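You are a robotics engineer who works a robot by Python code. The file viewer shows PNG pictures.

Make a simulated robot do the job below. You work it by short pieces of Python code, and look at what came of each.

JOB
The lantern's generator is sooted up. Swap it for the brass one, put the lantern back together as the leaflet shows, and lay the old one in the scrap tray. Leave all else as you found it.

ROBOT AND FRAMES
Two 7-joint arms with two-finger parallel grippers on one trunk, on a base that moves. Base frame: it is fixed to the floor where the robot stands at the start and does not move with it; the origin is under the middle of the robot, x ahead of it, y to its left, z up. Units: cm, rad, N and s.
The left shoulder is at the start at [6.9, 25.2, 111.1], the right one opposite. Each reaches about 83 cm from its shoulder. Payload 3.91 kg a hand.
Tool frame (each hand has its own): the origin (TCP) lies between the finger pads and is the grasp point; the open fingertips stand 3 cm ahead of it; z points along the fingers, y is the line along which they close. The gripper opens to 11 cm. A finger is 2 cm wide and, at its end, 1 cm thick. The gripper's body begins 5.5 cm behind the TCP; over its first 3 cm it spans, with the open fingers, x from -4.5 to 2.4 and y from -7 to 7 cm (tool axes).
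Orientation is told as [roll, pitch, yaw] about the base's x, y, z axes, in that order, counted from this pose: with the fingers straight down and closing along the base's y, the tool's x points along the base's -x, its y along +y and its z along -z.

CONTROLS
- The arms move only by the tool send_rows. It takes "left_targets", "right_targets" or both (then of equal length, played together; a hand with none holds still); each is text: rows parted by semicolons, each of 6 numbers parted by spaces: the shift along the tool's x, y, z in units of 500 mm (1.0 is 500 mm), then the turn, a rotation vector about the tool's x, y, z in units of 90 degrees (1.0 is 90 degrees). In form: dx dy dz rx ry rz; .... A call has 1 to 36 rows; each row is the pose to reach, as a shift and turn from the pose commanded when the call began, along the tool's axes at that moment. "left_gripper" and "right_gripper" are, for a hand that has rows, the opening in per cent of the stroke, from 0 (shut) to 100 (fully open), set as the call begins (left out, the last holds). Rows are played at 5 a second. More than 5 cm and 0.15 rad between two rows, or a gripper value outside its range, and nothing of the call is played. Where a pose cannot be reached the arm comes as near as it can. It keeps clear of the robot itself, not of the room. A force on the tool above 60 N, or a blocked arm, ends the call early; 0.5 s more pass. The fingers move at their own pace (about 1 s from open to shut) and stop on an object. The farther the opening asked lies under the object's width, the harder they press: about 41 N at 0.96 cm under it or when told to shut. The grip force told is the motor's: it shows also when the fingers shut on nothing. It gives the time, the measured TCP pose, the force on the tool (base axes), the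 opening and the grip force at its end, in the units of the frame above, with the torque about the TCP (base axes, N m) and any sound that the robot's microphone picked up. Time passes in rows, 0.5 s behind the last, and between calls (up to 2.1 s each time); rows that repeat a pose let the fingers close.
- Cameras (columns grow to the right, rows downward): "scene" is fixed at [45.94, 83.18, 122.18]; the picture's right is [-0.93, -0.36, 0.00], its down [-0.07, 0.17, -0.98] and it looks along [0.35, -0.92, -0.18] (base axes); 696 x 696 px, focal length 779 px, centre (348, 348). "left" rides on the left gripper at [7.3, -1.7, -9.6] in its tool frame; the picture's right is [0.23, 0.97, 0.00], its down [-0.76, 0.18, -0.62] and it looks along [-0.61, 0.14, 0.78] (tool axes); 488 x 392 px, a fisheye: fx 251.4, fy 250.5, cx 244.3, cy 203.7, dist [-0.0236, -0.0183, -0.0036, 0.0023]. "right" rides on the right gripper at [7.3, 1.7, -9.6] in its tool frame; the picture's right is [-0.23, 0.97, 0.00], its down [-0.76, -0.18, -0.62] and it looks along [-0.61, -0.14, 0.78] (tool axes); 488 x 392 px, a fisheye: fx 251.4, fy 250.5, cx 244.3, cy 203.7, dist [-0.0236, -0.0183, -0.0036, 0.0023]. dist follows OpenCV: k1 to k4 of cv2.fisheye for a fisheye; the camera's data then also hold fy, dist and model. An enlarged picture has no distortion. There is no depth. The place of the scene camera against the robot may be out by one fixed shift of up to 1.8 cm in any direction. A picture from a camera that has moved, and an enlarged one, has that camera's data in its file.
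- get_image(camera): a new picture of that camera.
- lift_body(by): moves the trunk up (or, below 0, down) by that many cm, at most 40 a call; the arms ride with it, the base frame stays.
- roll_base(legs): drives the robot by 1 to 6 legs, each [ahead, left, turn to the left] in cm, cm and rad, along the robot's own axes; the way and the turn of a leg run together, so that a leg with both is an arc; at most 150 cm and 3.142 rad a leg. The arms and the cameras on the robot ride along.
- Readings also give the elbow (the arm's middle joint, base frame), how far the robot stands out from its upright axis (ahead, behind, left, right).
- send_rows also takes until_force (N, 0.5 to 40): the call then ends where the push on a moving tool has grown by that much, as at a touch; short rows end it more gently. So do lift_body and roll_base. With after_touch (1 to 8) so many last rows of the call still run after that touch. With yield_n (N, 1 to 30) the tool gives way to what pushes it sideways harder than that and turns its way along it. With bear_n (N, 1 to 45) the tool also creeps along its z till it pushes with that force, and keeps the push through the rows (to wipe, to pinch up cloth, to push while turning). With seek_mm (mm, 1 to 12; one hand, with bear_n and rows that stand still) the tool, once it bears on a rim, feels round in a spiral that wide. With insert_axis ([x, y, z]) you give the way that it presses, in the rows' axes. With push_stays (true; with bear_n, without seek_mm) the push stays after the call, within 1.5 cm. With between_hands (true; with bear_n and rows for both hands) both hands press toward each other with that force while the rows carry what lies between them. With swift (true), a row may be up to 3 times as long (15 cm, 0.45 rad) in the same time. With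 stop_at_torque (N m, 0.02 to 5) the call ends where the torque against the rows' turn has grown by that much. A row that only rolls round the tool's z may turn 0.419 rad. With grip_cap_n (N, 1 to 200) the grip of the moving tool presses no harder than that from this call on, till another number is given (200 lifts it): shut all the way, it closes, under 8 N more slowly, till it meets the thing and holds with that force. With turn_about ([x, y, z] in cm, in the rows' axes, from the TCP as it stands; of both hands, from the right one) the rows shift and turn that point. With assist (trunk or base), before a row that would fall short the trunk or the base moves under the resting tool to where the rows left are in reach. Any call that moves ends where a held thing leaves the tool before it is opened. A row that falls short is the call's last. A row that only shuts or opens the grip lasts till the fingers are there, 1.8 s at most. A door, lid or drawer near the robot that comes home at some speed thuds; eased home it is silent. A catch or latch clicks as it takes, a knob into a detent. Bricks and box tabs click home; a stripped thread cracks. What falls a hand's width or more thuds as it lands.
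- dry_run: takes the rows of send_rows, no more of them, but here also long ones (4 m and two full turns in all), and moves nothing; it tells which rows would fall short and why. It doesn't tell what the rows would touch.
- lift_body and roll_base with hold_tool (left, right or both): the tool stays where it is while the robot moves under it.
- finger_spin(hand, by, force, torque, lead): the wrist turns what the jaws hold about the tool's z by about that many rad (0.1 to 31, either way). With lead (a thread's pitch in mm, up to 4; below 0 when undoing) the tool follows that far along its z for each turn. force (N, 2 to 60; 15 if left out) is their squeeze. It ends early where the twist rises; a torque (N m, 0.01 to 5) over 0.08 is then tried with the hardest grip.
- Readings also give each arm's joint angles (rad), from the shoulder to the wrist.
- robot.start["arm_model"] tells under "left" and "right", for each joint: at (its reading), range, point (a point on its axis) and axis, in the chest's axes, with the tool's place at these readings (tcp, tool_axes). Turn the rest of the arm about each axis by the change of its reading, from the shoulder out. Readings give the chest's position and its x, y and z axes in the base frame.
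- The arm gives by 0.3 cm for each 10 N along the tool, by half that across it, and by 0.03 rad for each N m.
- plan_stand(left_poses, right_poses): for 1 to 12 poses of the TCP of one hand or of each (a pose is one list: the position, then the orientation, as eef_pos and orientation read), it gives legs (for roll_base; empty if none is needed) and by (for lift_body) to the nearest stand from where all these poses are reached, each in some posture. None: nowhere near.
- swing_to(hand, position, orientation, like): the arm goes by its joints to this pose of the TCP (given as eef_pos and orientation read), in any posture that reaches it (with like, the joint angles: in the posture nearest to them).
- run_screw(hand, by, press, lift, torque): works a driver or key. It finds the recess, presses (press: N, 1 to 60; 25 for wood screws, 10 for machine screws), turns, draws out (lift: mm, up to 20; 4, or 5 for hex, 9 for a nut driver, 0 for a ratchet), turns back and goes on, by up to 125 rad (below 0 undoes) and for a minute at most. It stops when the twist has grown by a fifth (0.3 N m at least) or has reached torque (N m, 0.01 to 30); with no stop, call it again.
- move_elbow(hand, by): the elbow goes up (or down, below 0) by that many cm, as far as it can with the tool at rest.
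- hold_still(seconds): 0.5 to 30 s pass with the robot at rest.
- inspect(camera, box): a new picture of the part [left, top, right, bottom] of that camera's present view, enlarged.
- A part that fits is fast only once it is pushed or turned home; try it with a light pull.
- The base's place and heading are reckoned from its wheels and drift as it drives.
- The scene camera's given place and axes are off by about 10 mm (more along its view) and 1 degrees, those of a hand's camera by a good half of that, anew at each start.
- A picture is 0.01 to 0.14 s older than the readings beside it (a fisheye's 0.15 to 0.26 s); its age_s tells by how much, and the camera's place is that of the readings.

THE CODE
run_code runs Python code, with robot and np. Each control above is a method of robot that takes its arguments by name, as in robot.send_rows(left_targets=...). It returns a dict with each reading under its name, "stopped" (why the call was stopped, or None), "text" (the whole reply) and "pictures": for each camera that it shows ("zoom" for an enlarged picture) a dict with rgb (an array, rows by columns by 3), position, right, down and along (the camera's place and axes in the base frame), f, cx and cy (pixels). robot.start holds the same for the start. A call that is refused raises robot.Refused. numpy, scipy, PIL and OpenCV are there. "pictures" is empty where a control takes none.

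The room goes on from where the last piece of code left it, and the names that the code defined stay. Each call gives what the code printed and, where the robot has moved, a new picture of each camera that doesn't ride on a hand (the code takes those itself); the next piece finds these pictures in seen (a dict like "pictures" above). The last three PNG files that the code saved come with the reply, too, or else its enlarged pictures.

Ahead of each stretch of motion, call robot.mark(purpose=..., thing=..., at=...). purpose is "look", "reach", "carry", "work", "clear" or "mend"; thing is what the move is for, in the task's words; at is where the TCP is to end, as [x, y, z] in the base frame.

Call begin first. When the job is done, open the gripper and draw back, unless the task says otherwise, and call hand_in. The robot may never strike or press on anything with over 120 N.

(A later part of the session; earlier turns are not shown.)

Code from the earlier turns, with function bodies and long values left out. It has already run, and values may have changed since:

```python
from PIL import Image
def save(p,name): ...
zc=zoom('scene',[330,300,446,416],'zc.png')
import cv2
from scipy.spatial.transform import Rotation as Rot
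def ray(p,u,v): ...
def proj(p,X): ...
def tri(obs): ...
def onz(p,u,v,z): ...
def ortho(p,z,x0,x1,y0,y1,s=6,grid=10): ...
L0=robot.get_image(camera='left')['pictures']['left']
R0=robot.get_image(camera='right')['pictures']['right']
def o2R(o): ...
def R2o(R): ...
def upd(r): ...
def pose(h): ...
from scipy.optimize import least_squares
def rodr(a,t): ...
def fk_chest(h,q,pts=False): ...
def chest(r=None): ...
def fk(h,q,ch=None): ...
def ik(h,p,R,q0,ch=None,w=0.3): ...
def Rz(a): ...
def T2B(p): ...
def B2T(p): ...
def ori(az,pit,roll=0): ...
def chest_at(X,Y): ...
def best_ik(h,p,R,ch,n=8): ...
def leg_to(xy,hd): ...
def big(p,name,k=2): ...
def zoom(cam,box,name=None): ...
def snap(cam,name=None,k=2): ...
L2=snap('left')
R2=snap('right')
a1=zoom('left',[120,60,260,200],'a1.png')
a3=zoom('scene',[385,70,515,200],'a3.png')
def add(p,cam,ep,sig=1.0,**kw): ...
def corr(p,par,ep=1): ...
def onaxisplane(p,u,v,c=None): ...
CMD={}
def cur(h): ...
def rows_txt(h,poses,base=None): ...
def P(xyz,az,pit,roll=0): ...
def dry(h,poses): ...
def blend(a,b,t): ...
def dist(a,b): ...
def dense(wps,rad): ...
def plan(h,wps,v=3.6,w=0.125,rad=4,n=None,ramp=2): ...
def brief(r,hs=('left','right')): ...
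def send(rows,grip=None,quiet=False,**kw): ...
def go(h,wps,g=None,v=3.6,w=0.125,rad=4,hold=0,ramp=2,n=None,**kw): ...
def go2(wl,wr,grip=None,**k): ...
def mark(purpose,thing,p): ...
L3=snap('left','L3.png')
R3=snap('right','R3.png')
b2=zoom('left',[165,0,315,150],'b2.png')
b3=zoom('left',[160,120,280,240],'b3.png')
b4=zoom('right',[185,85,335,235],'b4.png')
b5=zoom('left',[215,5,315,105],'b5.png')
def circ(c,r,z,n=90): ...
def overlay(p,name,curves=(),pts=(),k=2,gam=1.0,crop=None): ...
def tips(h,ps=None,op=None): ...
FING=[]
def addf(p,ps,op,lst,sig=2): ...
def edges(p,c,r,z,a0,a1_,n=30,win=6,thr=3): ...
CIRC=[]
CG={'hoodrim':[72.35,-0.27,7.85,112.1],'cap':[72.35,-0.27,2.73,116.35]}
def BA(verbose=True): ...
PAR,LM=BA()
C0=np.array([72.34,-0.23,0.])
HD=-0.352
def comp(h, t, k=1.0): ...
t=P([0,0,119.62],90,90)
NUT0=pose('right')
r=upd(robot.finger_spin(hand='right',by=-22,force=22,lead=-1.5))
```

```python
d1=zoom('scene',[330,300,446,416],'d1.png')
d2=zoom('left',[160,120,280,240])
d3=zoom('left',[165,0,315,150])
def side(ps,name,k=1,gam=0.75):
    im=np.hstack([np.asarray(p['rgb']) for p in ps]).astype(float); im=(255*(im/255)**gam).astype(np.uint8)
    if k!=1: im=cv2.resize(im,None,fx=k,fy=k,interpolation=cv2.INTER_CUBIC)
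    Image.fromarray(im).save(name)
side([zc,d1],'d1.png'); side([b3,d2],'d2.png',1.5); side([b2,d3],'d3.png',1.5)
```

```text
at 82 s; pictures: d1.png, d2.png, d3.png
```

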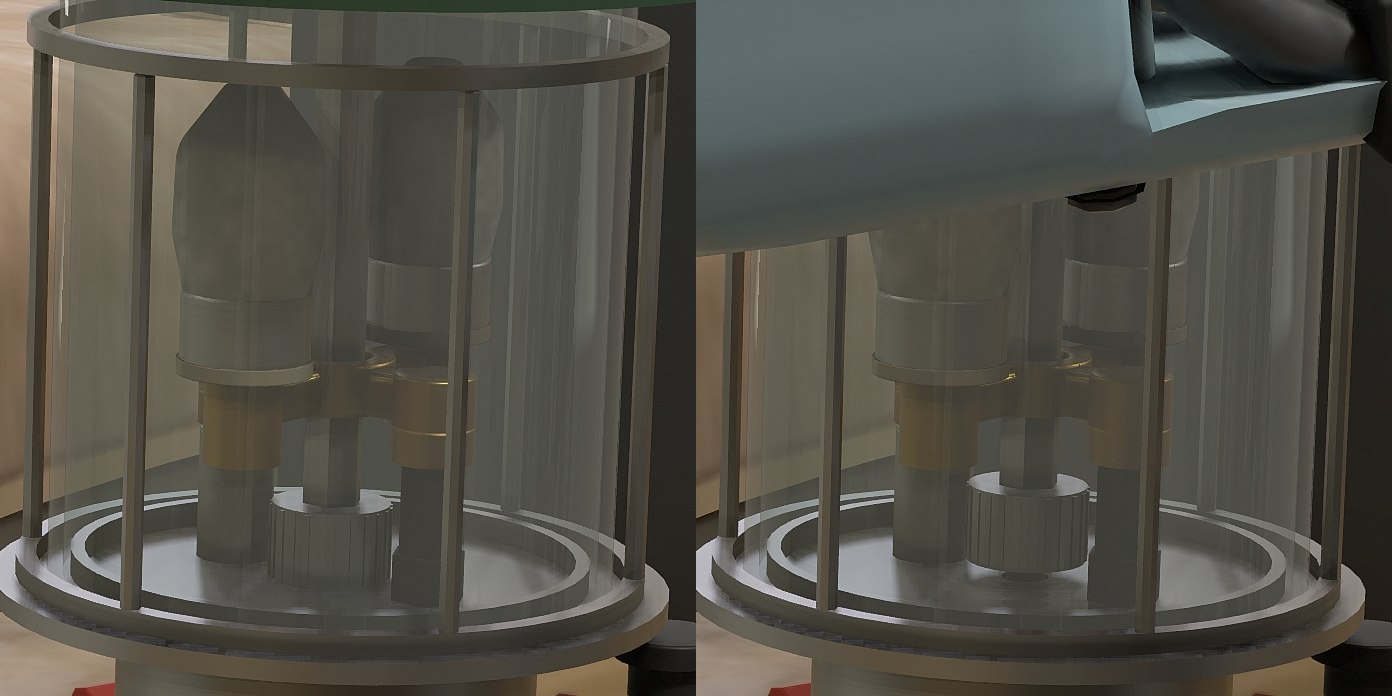

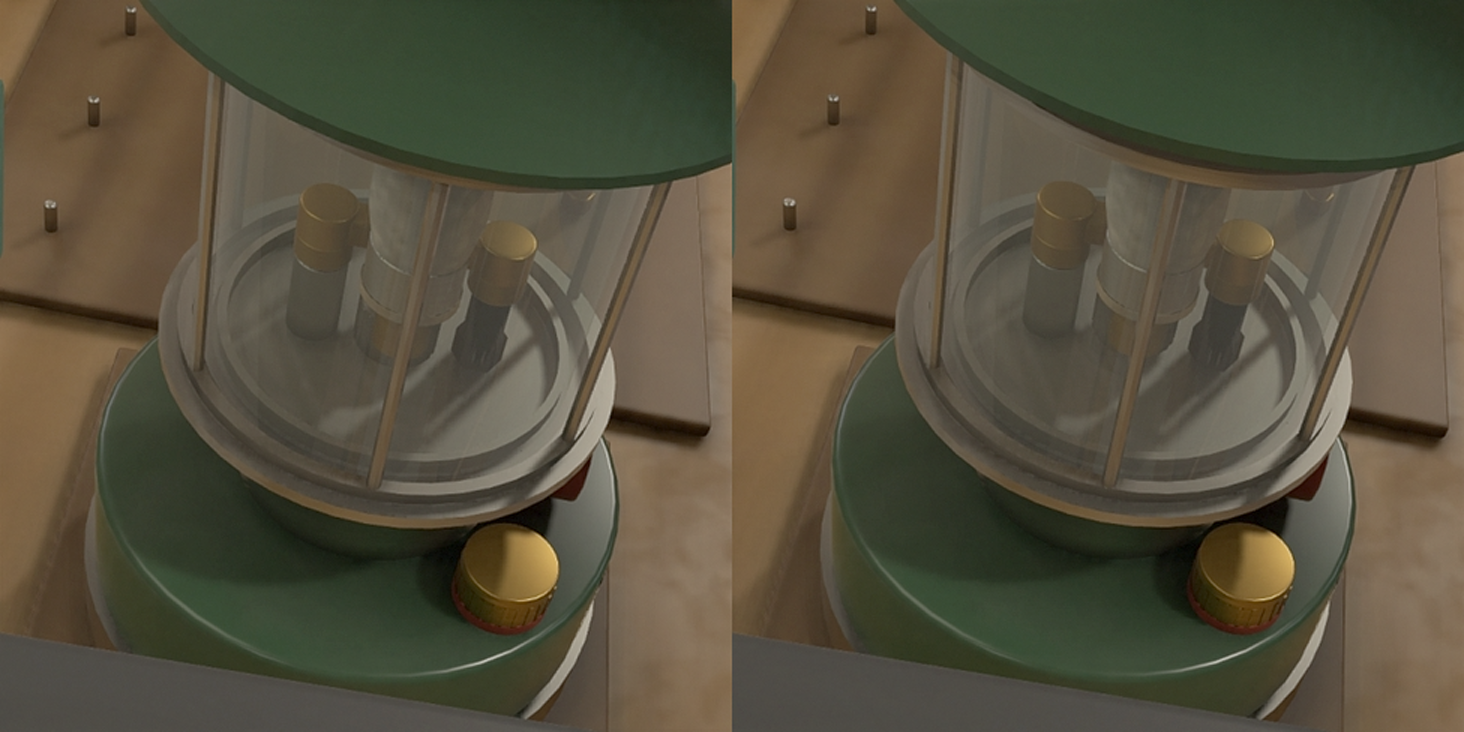

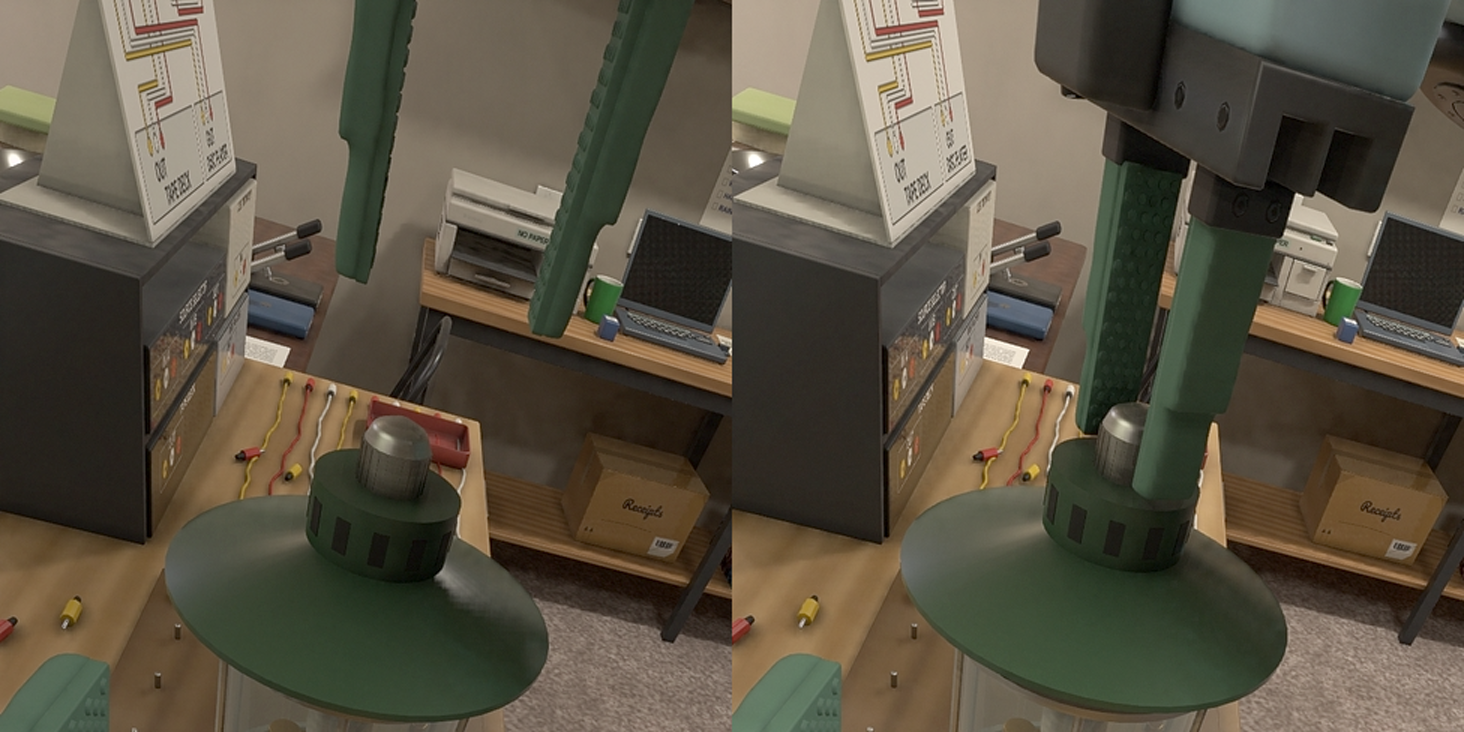

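```python
def fitc(p,uv,r=None,z=None,c=None,x0=None):
    q=corr(p,PAR); d=np.stack([(uv[:,0]-q['cx'])/q['f'],(uv[:,1]-q['cy'])/q['f'],np.ones(len(uv))],1)@np.array([q['right'],q['down'],q['along']])
    g0=np.array(x0,float); free=[c is None,c is None,r is None,z is None]
    if c is not None: g0[:2]=c[:2]
    if r is not None: g0[2]=r
    if z is not None: g0[3]=z
    def f(x):
        g=g0.copy(); g[free]=x
        Y=q['position']+d*((g[3]-q['position'][2])/d[:,2])[:,None]; rr=Y[:,:2]-g[:2]; rn=np.linalg.norm(rr,axis=1); u=rr/rn[:,None]
        return (rn-g[2])/np.sqrt(1+((u*d[:,:2]).sum(1)/d[:,2])**2)
    s=least_squares(f,g0[free],loss='soft_l1',f_scale=0.02); g=g0.copy(); g[free]=s.x
    return g,np.median(np.abs(s.fun))
e5=zoom('left',[215,5,315,105]); e6=zoom('left',[160,60,310,160])
f1=zoom('scene',[350,355,412,417])
side([b5,e5],'d1.png',1.6); side([e6],'d2.png',2,0.6); side([f1],'d3.png',1.2,0.6)
def shift(a,b,box):
    A=np.asarray(a['rgb']).astype(np.float32).mean(2); B=np.asarray(b['rgb']).astype(np.float32).mean(2)
    T=A[box[1]:box[3],box[0]:box[2]]; m=25; x0=max(0,box[0]-m); y0=max(0,box[1]-m)
    k=4; T=cv2.resize(T,None,fx=k,fy=k,interpolation=cv2.INTER_CUBIC); S=cv2.resize(B[y0:box[3]+m,x0:box[2]+m],None,fx=k,fy=k,interpolation=cv2.INTER_CUBIC)
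    R_=cv2.matchTemplate(S,T,cv2.TM_CCOEFF_NORMED); _,v,_,l=cv2.minMaxLoc(R_)
    return (l[0]/k+x0-box[0],l[1]/k+y0-box[1],round(v,2))
print('bg',shift(b5,e5,(15,290,80,400)),'nut',shift(b5,e5,(132,335,172,385)),'cap',shift(b5,e5,(80,400,140,470)))
print('rod',shift(zc,d1,(275,490,385,530)),'gen',shift(zc,d1,(385,540,430,610)))
print(b5['f'],np.linalg.norm(b5['position']-[72.3,-.2,118]))
```

```text
bg (5.5, 0.75, 0.97) nut (5.5, -11.75, 0.86) cap (4.25, -9.75, 0.94)
rod (0.5, -17.75, 0.93) gen (0.0, -0.25, 0.7)
706.8 30.66698061433502
at 82 s; pictures: d1.png, d2.png, d3.png
```

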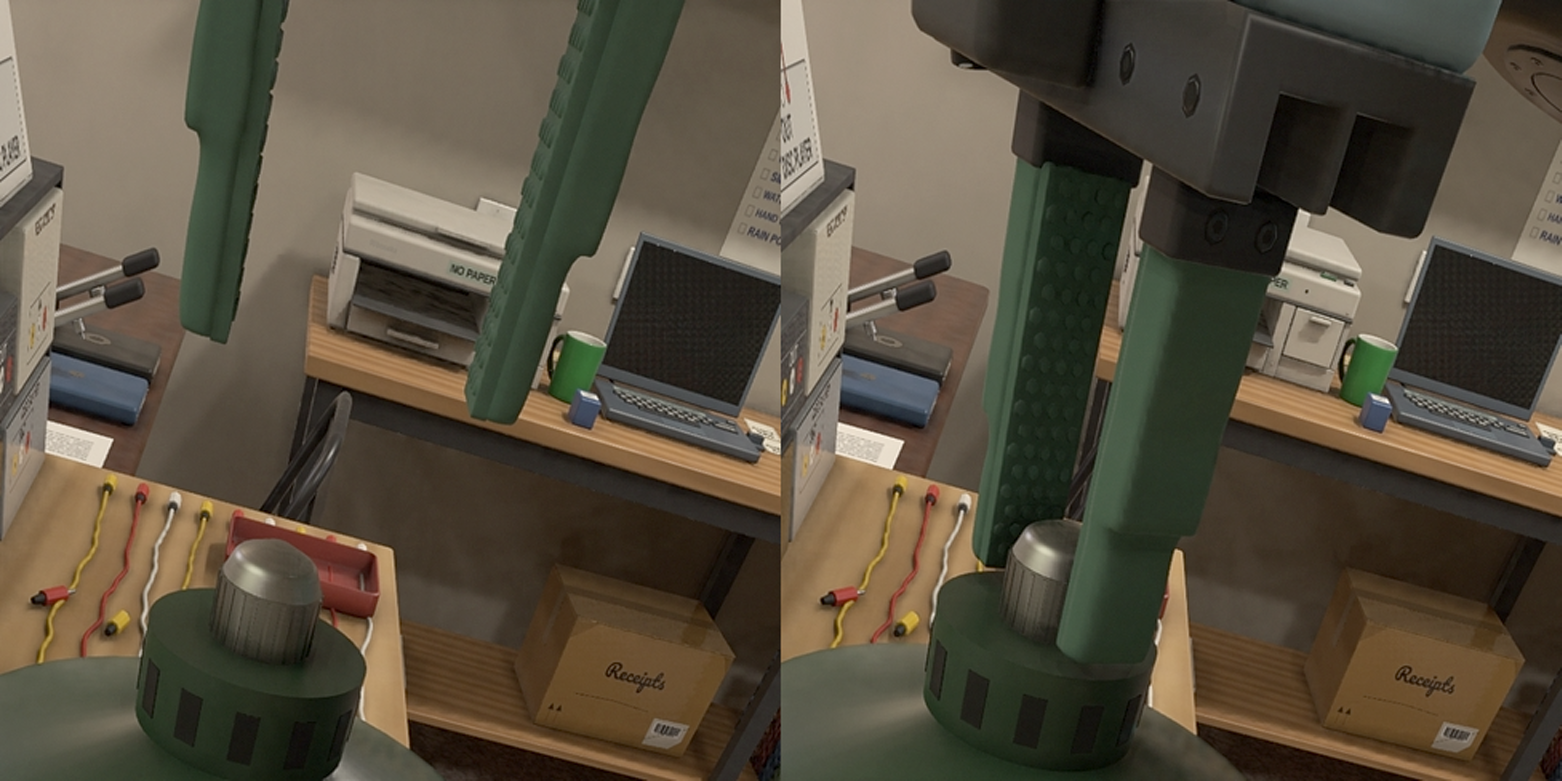

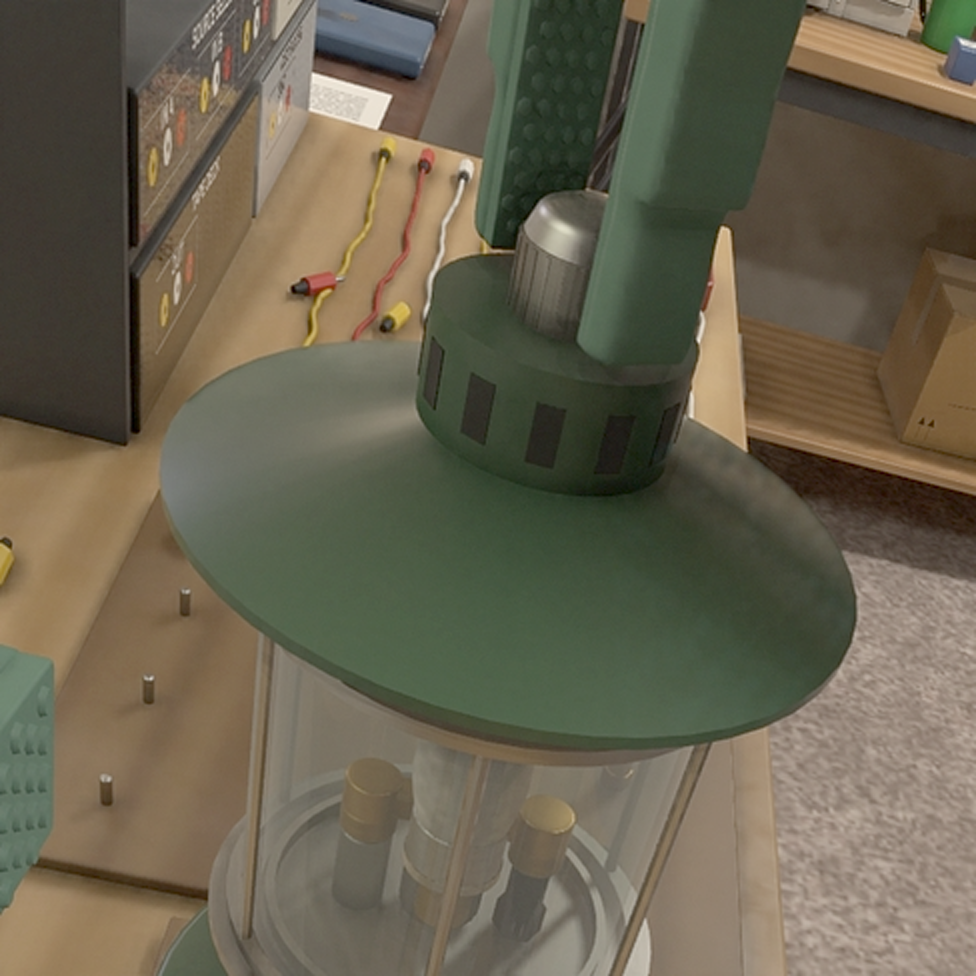

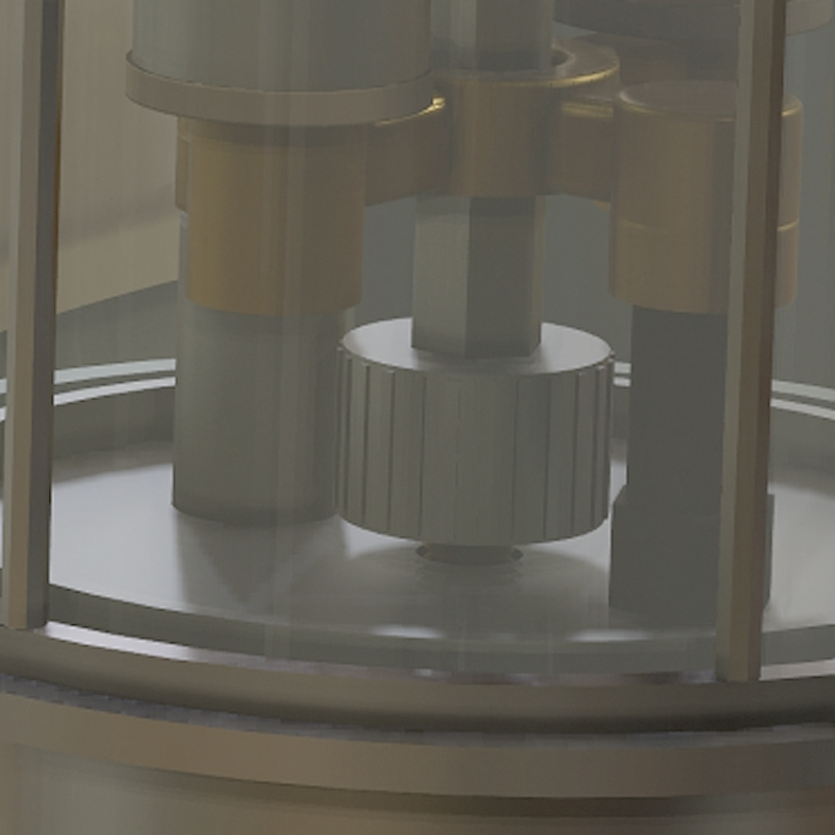

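```python
g1=zoom('right',[180,95,330,245],'g1.png')
e=np.vstack([edges(g1,C0,2.77,116.72,150,270,14,9,1.0),edges(g1,C0,2.77,116.72,5,55,8,9,1.0)])
g,m=fitc(g1,e,r=2.77,x0=[*C0[:2],2.77,116.7]); print(len(e),g,m,B2T([g[0],g[1],g[3]]))
overlay(g1,'g1.png',[circ(g,g[2],g[3]),circ(g,1.26,g[3]+1.37,30)],tips('right'),gam=0.6)
```

```text
17 [ 72.19  -0.31   2.77 116.73] 0.0011866441798528598 [ -0.12  -0.12 116.73]
at 82 s; pictures: g1.png
```

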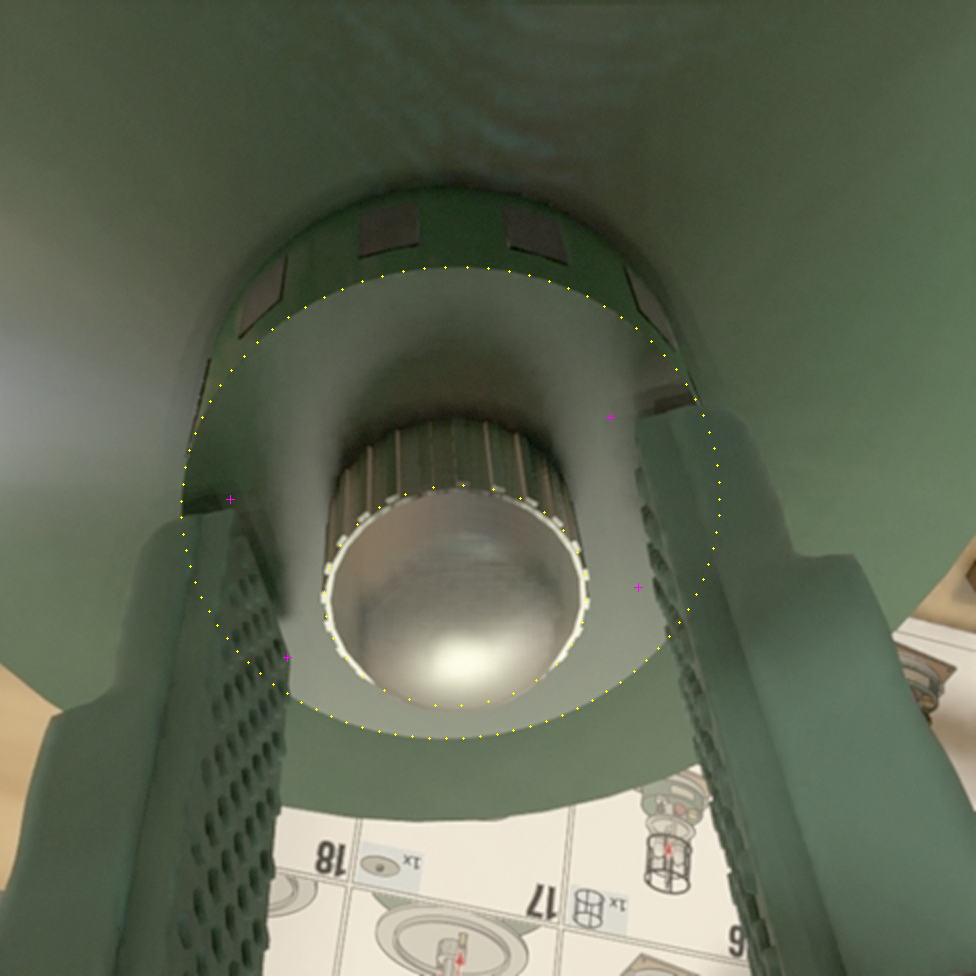

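```python
mark('mend',"the lantern's centre rod, by its top nut",P([0,0,119.7],90,90))
r=upd(robot.finger_spin(hand='right',by=16.3,force=15,lead=1.3)); CMD.pop('right',None)
brief(r,('right',))
def azof(h): 
    x=pose(h)[1][:,0]; return np.degrees(np.arctan2(x[1],x[0])-HD)%360
print(azof('right'))
c1=zoom('left',[215,25,295,105],'c1.png'); c2=zoom('right',[195,110,315,230],'c2.png'); f1=zoom('scene',[330,300,446,416],'f1.png')
print('rod',shift(zc,f1,(275,490,385,530)))
```

```text
t 131.7 stopped: None
  right T [  0.09  -0.29 119.69]  F [ 0.24 -0.66 -0.7 ] M [ 0.02  0.01 -0.01] open 3.83 grip 0.0 q [ 1.96  0.05 -1.48  1.14 -1.4   1.75  1.2 ]
  > left_mean force: [-0.12, -0.1, 0.09]
  > right_mean force: [-0.02, 0.09, 0.08]
  > fingers rolled: 16.301
  > strokes: 6
355.0386064124665
rod (0.5, -1.25, 0.92)
at 132 s; pictures: scene, c1.png, c2.png, f1.png
```

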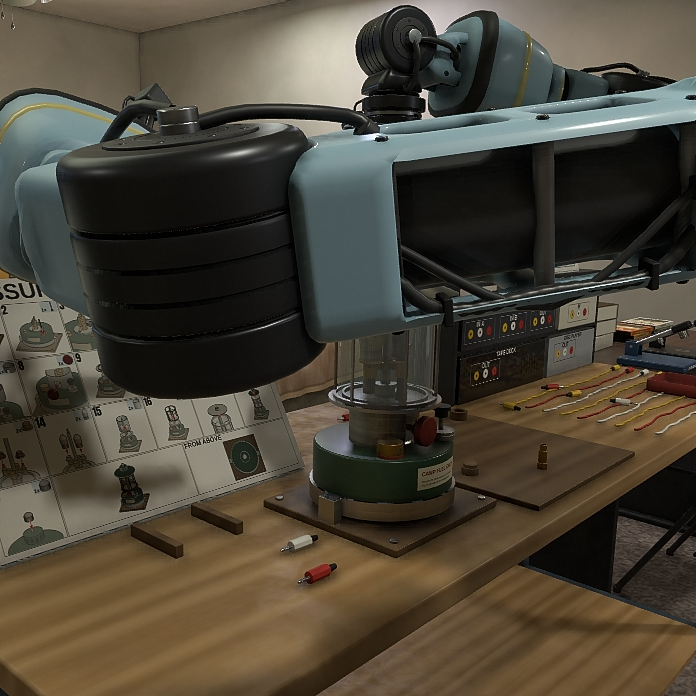

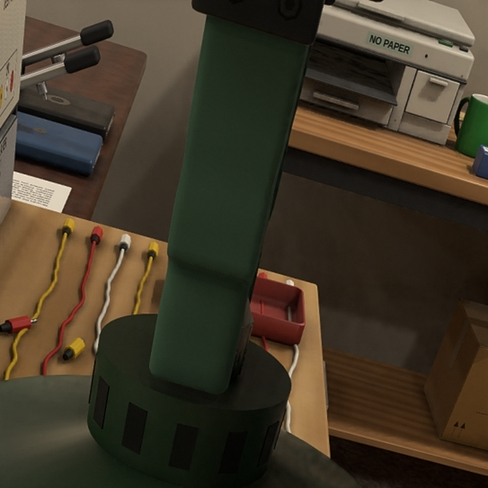

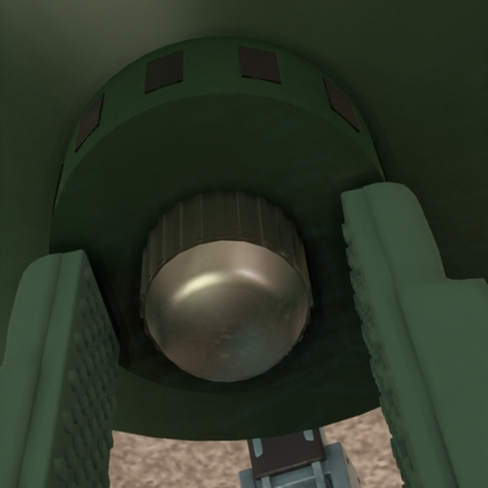

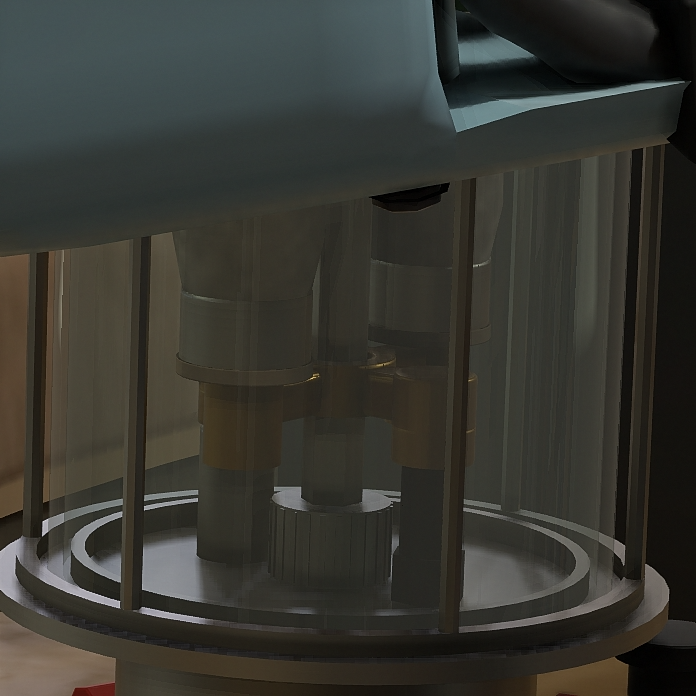

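```python
g2=zoom('right',[180,95,330,245])
e2_=np.vstack([edges(g2,C0,2.77,116.37,-60,60,14,9,1.0),edges(g2,C0,2.77,116.37,150,200,8,9,1.0)])
g,m=fitc(g2,e2_,r=2.77,x0=[*C0[:2],2.77,116.4]); print(len(e2_),g,m,B2T([g[0],g[1],g[3]]))
overlay(g2,'g1.png',[circ(g,g[2],g[3]),circ(g,1.26,g[3]+1.37,30)],tips('right'),gam=0.6)
for p_,gg in [(g1,[72.19,-0.31,116.73+1.3]),(g2,[g[0],g[1],g[3]+1.3])]:
    print(p_['tcp'][1].T@(np.array(gg)-p_['tcp'][0]), Rot.from_matrix(p_['tcp'][1]).apply([0,0,1]))
print(NUT0[1].T@(np.array([72.34,-0.23,117.65])-NUT0[0]))
```

```text
18 [ 72.28  -0.33   2.77 116.32] 0.05112450194990223 [ -0.02  -0.11 116.32]
[-0.04  0.12  2.04] [-0.01  0.   -1.  ]
[-0.1  -0.14  2.07] [-0.01  0.01 -1.  ]
[0.02 0.01 2.  ]
at 132 s; pictures: g1.png
```

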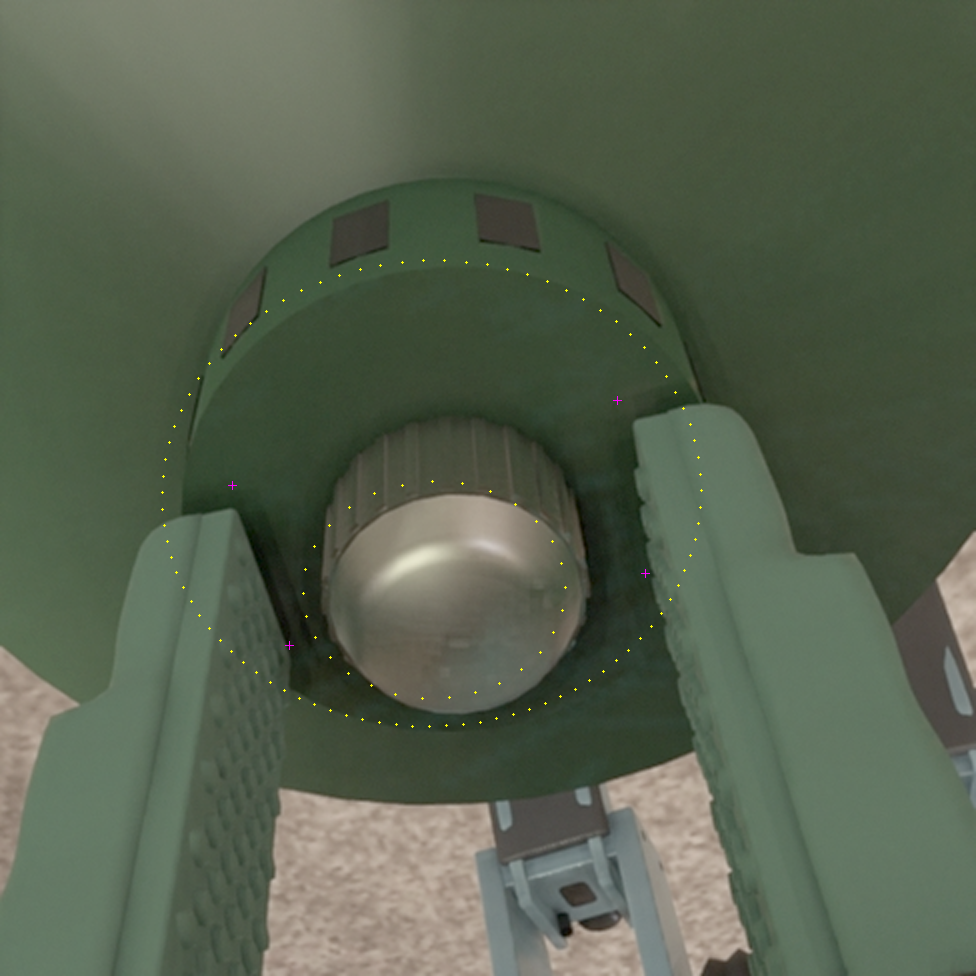

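```python
r=robot.get_image(camera='right'); print(r.keys()); print(r['text'])
def camM(p):
    M=np.array([p['right'],p['down'],p['along']],float).T; U,_,Vt=np.linalg.svd(M); return U@Vt
MOUNT={}
for h,p in [('left',L0),('right',R0)]:
    tp=np.array(robot.start[h+'_eef_pos']); tR=o2R(robot.start[h+'_orientation'])
    print(h,np.round(tR.T@(p['position']-tp),3).tolist(),np.round(tR.T@camM(p),4).T.tolist())
for h,p in [('left',L2),('left',L3),('left',e5),('right',R2),('right',R3),('right',g1),('right',g2)]:
    tp,tR=p['tcp']; print(h,np.round(tR.T@(p['position']-tp),3).tolist(),np.round(tR.T@camM(p),4).T.tolist())
```

```text
dict_keys(['stopped', 'text', 'taken', 'pictures'])
taken
left [7.393, -1.635, -9.511] [[0.2259, 0.9742, -0.0007], [-0.762, 0.1763, -0.6231], [-0.6069, 0.1412, 0.7822]]
right [7.35, 1.76, -9.74] [[-0.2269, 0.9739, -0.0017], [-0.7618, -0.1786, -0.6227], [-0.6067, -0.14, 0.7825]]
left [7.221, -1.715, -9.419] [[0.2256, 0.9742, 0.0026], [-0.7631, 0.1783, -0.6212], [-0.6057, 0.1381, 0.7836]]
left [7.237, -1.684, -9.511] [[0.2275, 0.9738, 0.002], [-0.7613, 0.1791, -0.6232], [-0.6072, 0.1403, 0.7821]]
left [7.31, -1.725, -9.529] [[0.2281, 0.9736, 0.0026], [-0.7593, 0.1796, -0.6255], [-0.6095, 0.1407, 0.7802]]
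right [7.387, 1.65, -9.652] [[-0.2297, 0.9733, -0.0002], [-0.7608, -0.1796, -0.6236], [-0.607, -0.1431, 0.7817]]
right [7.261, 1.527, -9.513] [[-0.227, 0.9739, -0.0015], [-0.7607, -0.1783, -0.6242], [-0.6082, -0.1405, 0.7813]]
right [7.252, 1.707, -9.662] [[-0.2252, 0.9743, 0.0006], [-0.763, -0.1759, -0.6219], [-0.6059, -0.1405, 0.7831]]
right [7.122, 1.625, -9.67] [[-0.2261, 0.9741, -0.0007], [-0.7621, -0.1774, -0.6227], [-0.6067, -0.1402, 0.7825]]
at 132 s; pictures: none, as the robot has not moved
```

```python
def mkM(cols):
    M=np.array(cols,float).T; U,_,Vt=np.linalg.svd(M); return U@Vt
MOUNT={'left':(np.array([7.3,-1.7,-9.6]),mkM([[0.2268,0.9739,0.0],[-0.7617,0.1775,-0.6231],[-0.6069,0.1413,0.7821]])),
       'right':(np.array([7.3,1.7,-9.6]),mkM([[-0.2268,0.9739,0.0],[-0.7617,-0.1775,-0.6231],[-0.6069,-0.1413,0.7821]]))}
def tcp_cam(p):
    t,M=MOUNT[p['cam']]; R=camM(p)@M.T; return np.array(p['position'],float)-R@t,R
def cpose(h):
    p=robot.get_image(camera=h)['pictures'][h]; p['cam']=h; return tcp_cam(p)
X=onz(corr(b5,PAR),32,372,86.7); print('plug in e5 pred shift',proj(corr(e5,PAR),X)-[32,372])
FING[:]=[(p,(tcp_cam(a1) if p is a3 else tcp_cam(b4) if p is b5 else tcp_cam(p)),op,sx,sy,u,v,s) for p,ps,op,sx,sy,u,v,s in FING if not (p is a1 and sx==-1)]
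addf(g2,tcp_cam(g2),3.83,[(1,-1,117,254.5),(-1,-1,145,329),(1,1,317,210)],2)
addf(g1,tcp_cam(g1),3.8,[(1,-1,117,254.5),(-1,-1,145,329),(1,1,317,210)],2)
c2_=B2T([72.19,-0.31,0])
e2_=edges(g2,[72.35,-0.42],2.77,116.37,-65,65,20,7,0.7); g,m=fitc(g2,e2_,r=2.77,x0=[72.35,-0.42,2.77,116.4]); print(len(e2_),g,m)
CG['cap1']=np.array([72.19,-0.31,2.77,116.73]); CG['cap2']=g
CIRC.append((g1,'cap1',e,0.02))
e2_=np.vstack([edges(g2,g,2.77,g[3],-75,65,20,4,0.7),edges(g2,g,2.77,g[3],140,215,10,4,0.5)])
CIRC.append((g2,'cap2',e2_,0.02))
PAR,LM=BA()
for p_ in (b4,c2,g1,g2): print(B2T(tcp_cam(p_)[0]),B2T(p_['tcp'][0]))
```

```text
plug in e5 pred shift [[6.08 0.3 ]]
14 [ 72.49  -0.7    2.77 116.96] 0.032219926180358835
left [-0.0002, -0.0035, -0.0021, -0.1128, 0.4944, -0.4608]
right [0.0009, 0.0069, 0.0134, -0.5091, -0.2251, -0.2891]
scene [0.0017, 0.0055, -0.0259, 0.1712, 0.7796, -0.3822]
base [-0.0665, -0.036, 0.0075]
fing [-0.0511, 0.0711, -0.035]
bBL [83.22  4.74 87.36] [0.08 0.07 0.1 ] T [ 8.5   8.42 87.36]
bBR [ 77.32 -11.29  87.35] [0.09 0.07 0.1 ] T [ 8.48 -8.66 87.35]
bFL [67.22 10.68 87.36] [0.05 0.06 0.1 ] T [-8.56  8.48 87.36]
bFR [61.29 -5.36 87.34] [0.04 0.05 0.1 ] T [-8.61 -8.63 87.34]
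cBL [ 84.75 -17.71  86.79] [0.08 0.09 0.11] T [ 17.67 -12.13  86.79]
cBR [ 74.45 -45.55  86.79] [0.17 0.16 0.11] T [ 17.61 -41.81  86.79]
cFL [54.56 -6.64 86.8 ] [0.06 0.07 0.11] T [-14.48 -12.14  86.8 ]
cFR [ 44.33 -34.34  86.79] [0.09 0.11 0.11] T [-14.53 -41.67  86.79]
fill [69.63  5.47 96.2 ] [0.05 0.06 0.09] T [-4.52  4.42 96.2 ]
gtop [ 56.07 -20.73  90.19] [0.06 0.08 0.11] T [ -8.21 -24.86  90.19]
nuttop [ 72.33  -0.3  118.33] [0.06 0.1  0.08] T [  0.02  -0.07 118.33]
peg [ 64.53 -14.37  88.29] [0.05 0.08 0.11] T [ -2.45 -15.96  88.29]
pin1 [ 74.74 -33.82  88.15] [0.1  0.13 0.16] T [ 13.84 -30.71  88.15]
pin2 [ 77.31 -26.93  88.19] [0.07 0.11 0.13] T [ 13.87 -23.35  88.19]
pin3 [ 79.83 -20.02  88.31] [0.07 0.09 0.14] T [ 13.85 -15.99  88.31]
pump [65.99 -3.18 98.58] [0.05 0.06 0.09] T [-4.94 -4.96 98.58]
r2 [ 90.36 -32.04  86.98] [0.14 0.2  0.25] T [ 27.88 -23.65  86.98]
ring [ 72.23 -40.93  88.1 ] [0.1  0.15 0.14] T [ 13.93 -38.24  88.1 ]
rtip [72.93 22.   86.79] [0.08 0.07 0.12] T [-7.11 21.07 86.79]
w2 [ 92.93 -15.43  86.64] [0.15 0.15 0.31] T [24.57 -7.17 86.64]
wtip [77.37 16.46 86.78] [0.08 0.07 0.12] T [-1.03 17.4  86.78]
y2 [ 84.07 -35.16  86.85] [0.12 0.2  0.24] T [ 23.05 -28.75  86.85]
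cap [ 72.23  -0.26   2.77 116.3 ] [0.03 0.04 0.01 0.05]
cap1 [ 72.26  -0.4    2.78 116.66] [0.09 0.02 0.04 0.17]
cap2 [ 72.24  -0.4    2.87 116.35] [0.08 0.06 0.04 0.18]
hoodrim [ 72.25  -0.24   7.9  112.07] [0.03 0.04 0.04 0.07]
  big ('right', 0, 'bFL', array([-2.28,  0.03]))
[ -0.77   0.14 125.03] [ -0.6    0.19 125.11]
[ -0.07  -0.21 119.76] [  0.09  -0.29 119.69]
[ -0.05  -0.22 120.12] [ -0.07  -0.25 120.07]
[ -0.07  -0.21 119.76] [  0.09  -0.29 119.69]
at 132 s; pictures: none, as the robot has not moved
```

```python
C0=np.array([72.23,-0.36,0.])
def sync(h):
    CMD[h]=cpose(h); return CMD[h]
def cur(h):
    return CMD.get(h) or sync(h)
def azp(R): 
    x=R[:,0]; return np.degrees(np.arctan2(x[1],x[0])-HD)%360
def brief(r,hs=('left','right')):
    print('t',r.get('time_s'),'stopped:',r['stopped'])
    for h in hs:
        p,R=cpose(h); F=np.array(r.get(h+'_mean force',r[h+'_contact_force'])); Tq=np.array(r[h+'_wrist_torque'])
        e=''
        if h in CMD: e='err %s %s'%(B2T(p)-B2T(CMD[h][0]),np.round(Rot.from_matrix(R@CMD[h][1].T).as_rotvec()@Rz(HD)*1000))
        print(' ',h,'T',B2T(p),'az %.1f'%azp(R),e,'F',F@Rz(HD),'M',Tq@Rz(HD),'open',r[h+'_opening'],'grip',r[h+'_grasp_force'],'q',np.array(r[h+'_joint angles']))
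    known=('time_s','left_','right_','trunk travel','robot x','stands out','chest ','left joints allow','right joints allow')
    for ln in r['text'].split('\n'):
        if not ln.startswith(known): print('  >',ln)
def spin_rows(c,a0,a1_,z0,z1,step=22):
    n=int(np.ceil(abs(a1_-a0)/step))
    return [P([c[0],c[1],z0+(z1-z0)*t],a0+(a1_-a0)*t,90) for t in np.linspace(0,1,n+1)[1:]]
CMD.clear(); p,R=sync('right'); print(B2T(p),azp(R),R[:,2])
mark('mend',"the lantern's centre rod, by its top nut",P([0,0,119.65],150,90))
r=send({'right':spin_rows([0,0],-5,150,119.72,119.65,8.2)},{'right':3.8})
t=P([0,0,119.65],150,90)
r=send({'right':[t]},{'right':0},grip_cap_n=30)
c1a=zoom('left',[215,25,295,105])
r=send({'right':spin_rows([0,0],150,105,119.65,119.63,8)})
c1=zoom('left',[215,25,295,105]); side([c1a,c1],'c1.png',1.3,0.6)
```

```text
[ -0.02  -0.05 119.76] 355.0813804320578 [-0.01  0.01 -1.  ]
t 135.9 stopped: None
  right T [  0.12  -0.16 119.67] az 149.9 err [ 0.12 -0.16  0.02] [-2.  1. -2.] F [ 0.17 -0.47 -1.  ] M [ 0.03 -0.02  0.01] open 3.83 grip 0.1 q [ 1.91  0.04 -1.4   1.14 -1.48  1.8  -1.49]
t 137.1 stopped: None
  right T [  0.01  -0.17 119.46] az 150.1 err [ 0.01 -0.17 -0.19] [-2.  3.  2.] F [-0.22 -0.15  0.13] M [-0.02 -0.02  0.05] open 2.34 grip 24.4 q [ 1.91  0.04 -1.4   1.15 -1.48  1.81 -1.49]
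t 138.7 stopped: None
  right T [  0.02  -0.14 119.73] az 104.7 err [ 0.02 -0.14  0.1 ] [-4.  5. -6.] F [-2.42 -3.55  0.8 ] M [-0.02 -0.04  0.03] open 2.34 grip 24.5 q [ 1.96  0.05 -1.49  1.14 -1.4   1.75 -0.7 ]
at 139 s; pictures: scene, c1.png
```

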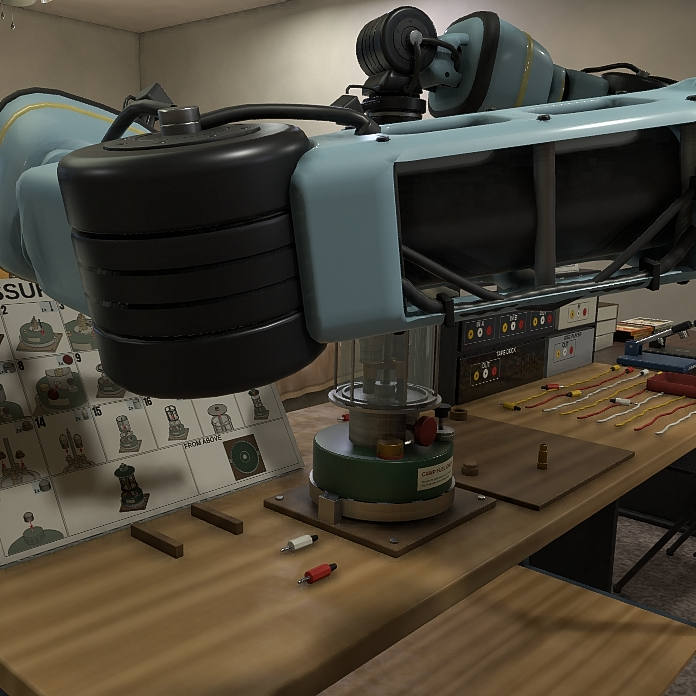

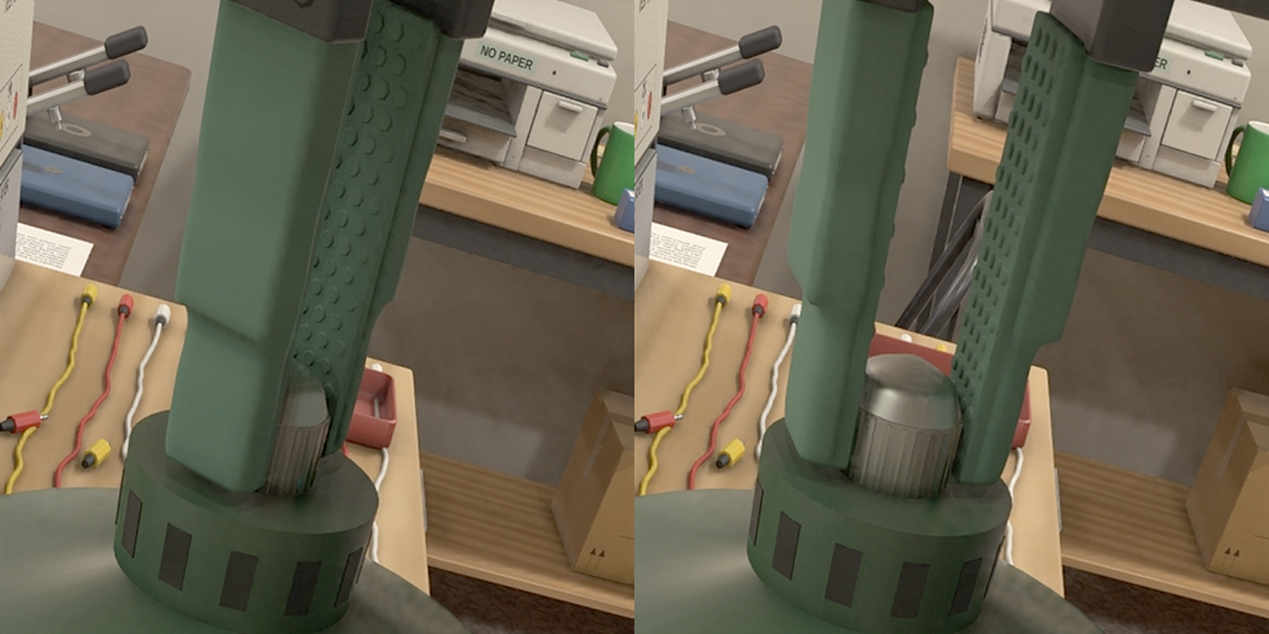

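```python
rows=spin_rows([0,0],105,73,119.63,119.62,8)+spin_rows([0,0],73,10,119.62,119.6,2.5)
last=CMD['right']
r=send({'right':rows},stop_at_torque=0.22)
c1b=zoom('left',[215,25,295,105]); side([c1,c1b],'c1.png',1.3,0.6)
f1=zoom('scene',[330,300,446,416],'f1.png'); print('rod',shift(zc,f1,(275,490,385,530)))
```

```text
t 147.3 stopped: None
  right T [ -0.07  -0.1  119.54] az 10.3 err [-0.07 -0.1  -0.06] [-1.  4.  5.] F [-0.13 -0.79  2.5 ] M [ 0.02 -0.02  0.22] open 2.34 grip 24.3 q [ 2.    0.06 -1.56  1.15 -1.33  1.71  0.94]
rod (-0.5, 0.25, 0.95)
at 147 s; pictures: scene, c1.png, f1.png
```

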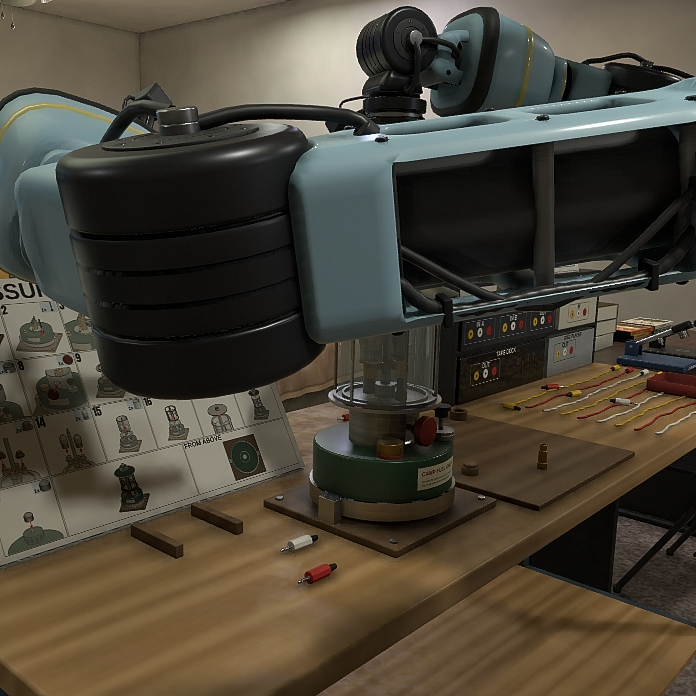

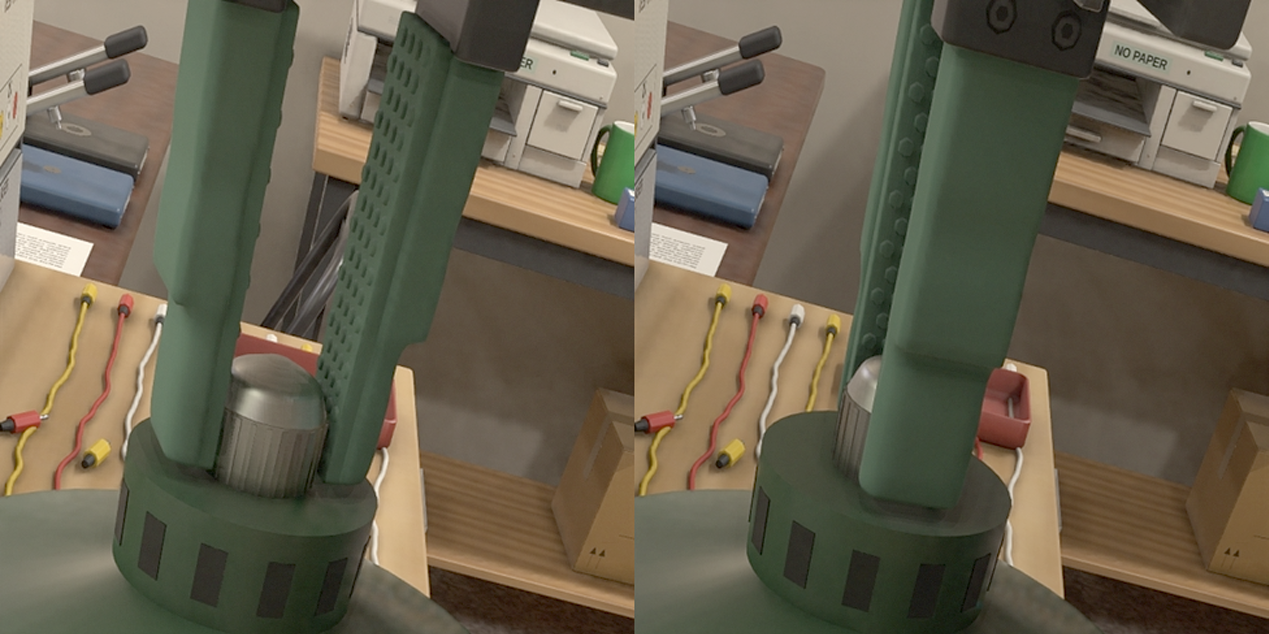

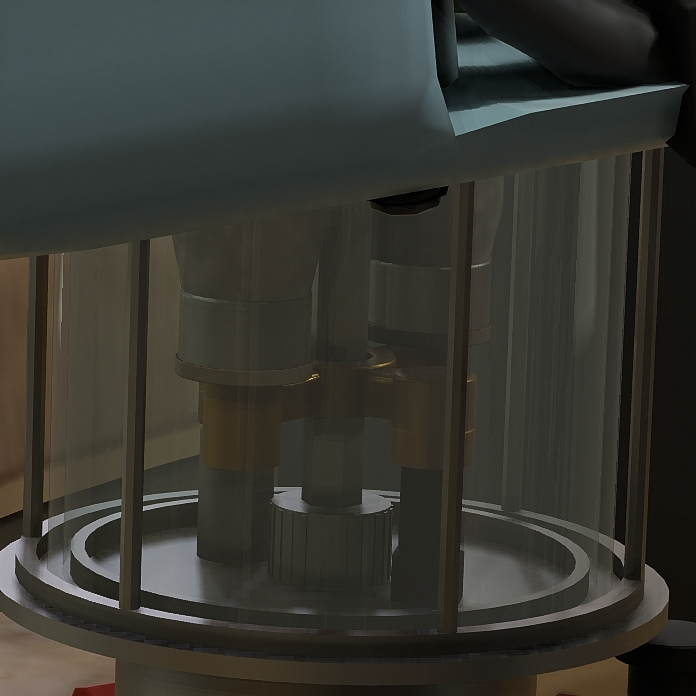

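```python
h1=zoom('right',[195,110,315,230]); l1=zoom('left',[215,60,285,130])
mark('work',"the lantern's top nut",P([0,0,119.6],30,90))
r=send({'right':spin_rows([0,0],10,30,119.6,119.61,5)})
h2=zoom('right',[195,110,315,230]); l2=zoom('left',[215,60,285,130])
side([h1,h2],'h.png',1.4,0.55); side([l1,l2],'l.png',1.4,0.55)
f2=zoom('scene',[350,355,412,417]); side([f2],'f.png',1,0.55)
```

```text
t 148.4 stopped: None
  right T [ -0.03   0.1  119.53] az 29.6 err [-0.03  0.1  -0.08] [-2.  1. -7.] F [3.4  1.46 2.8 ] M [ 0.01 -0.01 -0.18] open 2.28 grip 21.5 q [ 1.99  0.06 -1.54  1.15 -1.36  1.72  0.6 ]
at 148 s; pictures: scene, h.png, l.png, f.png
```

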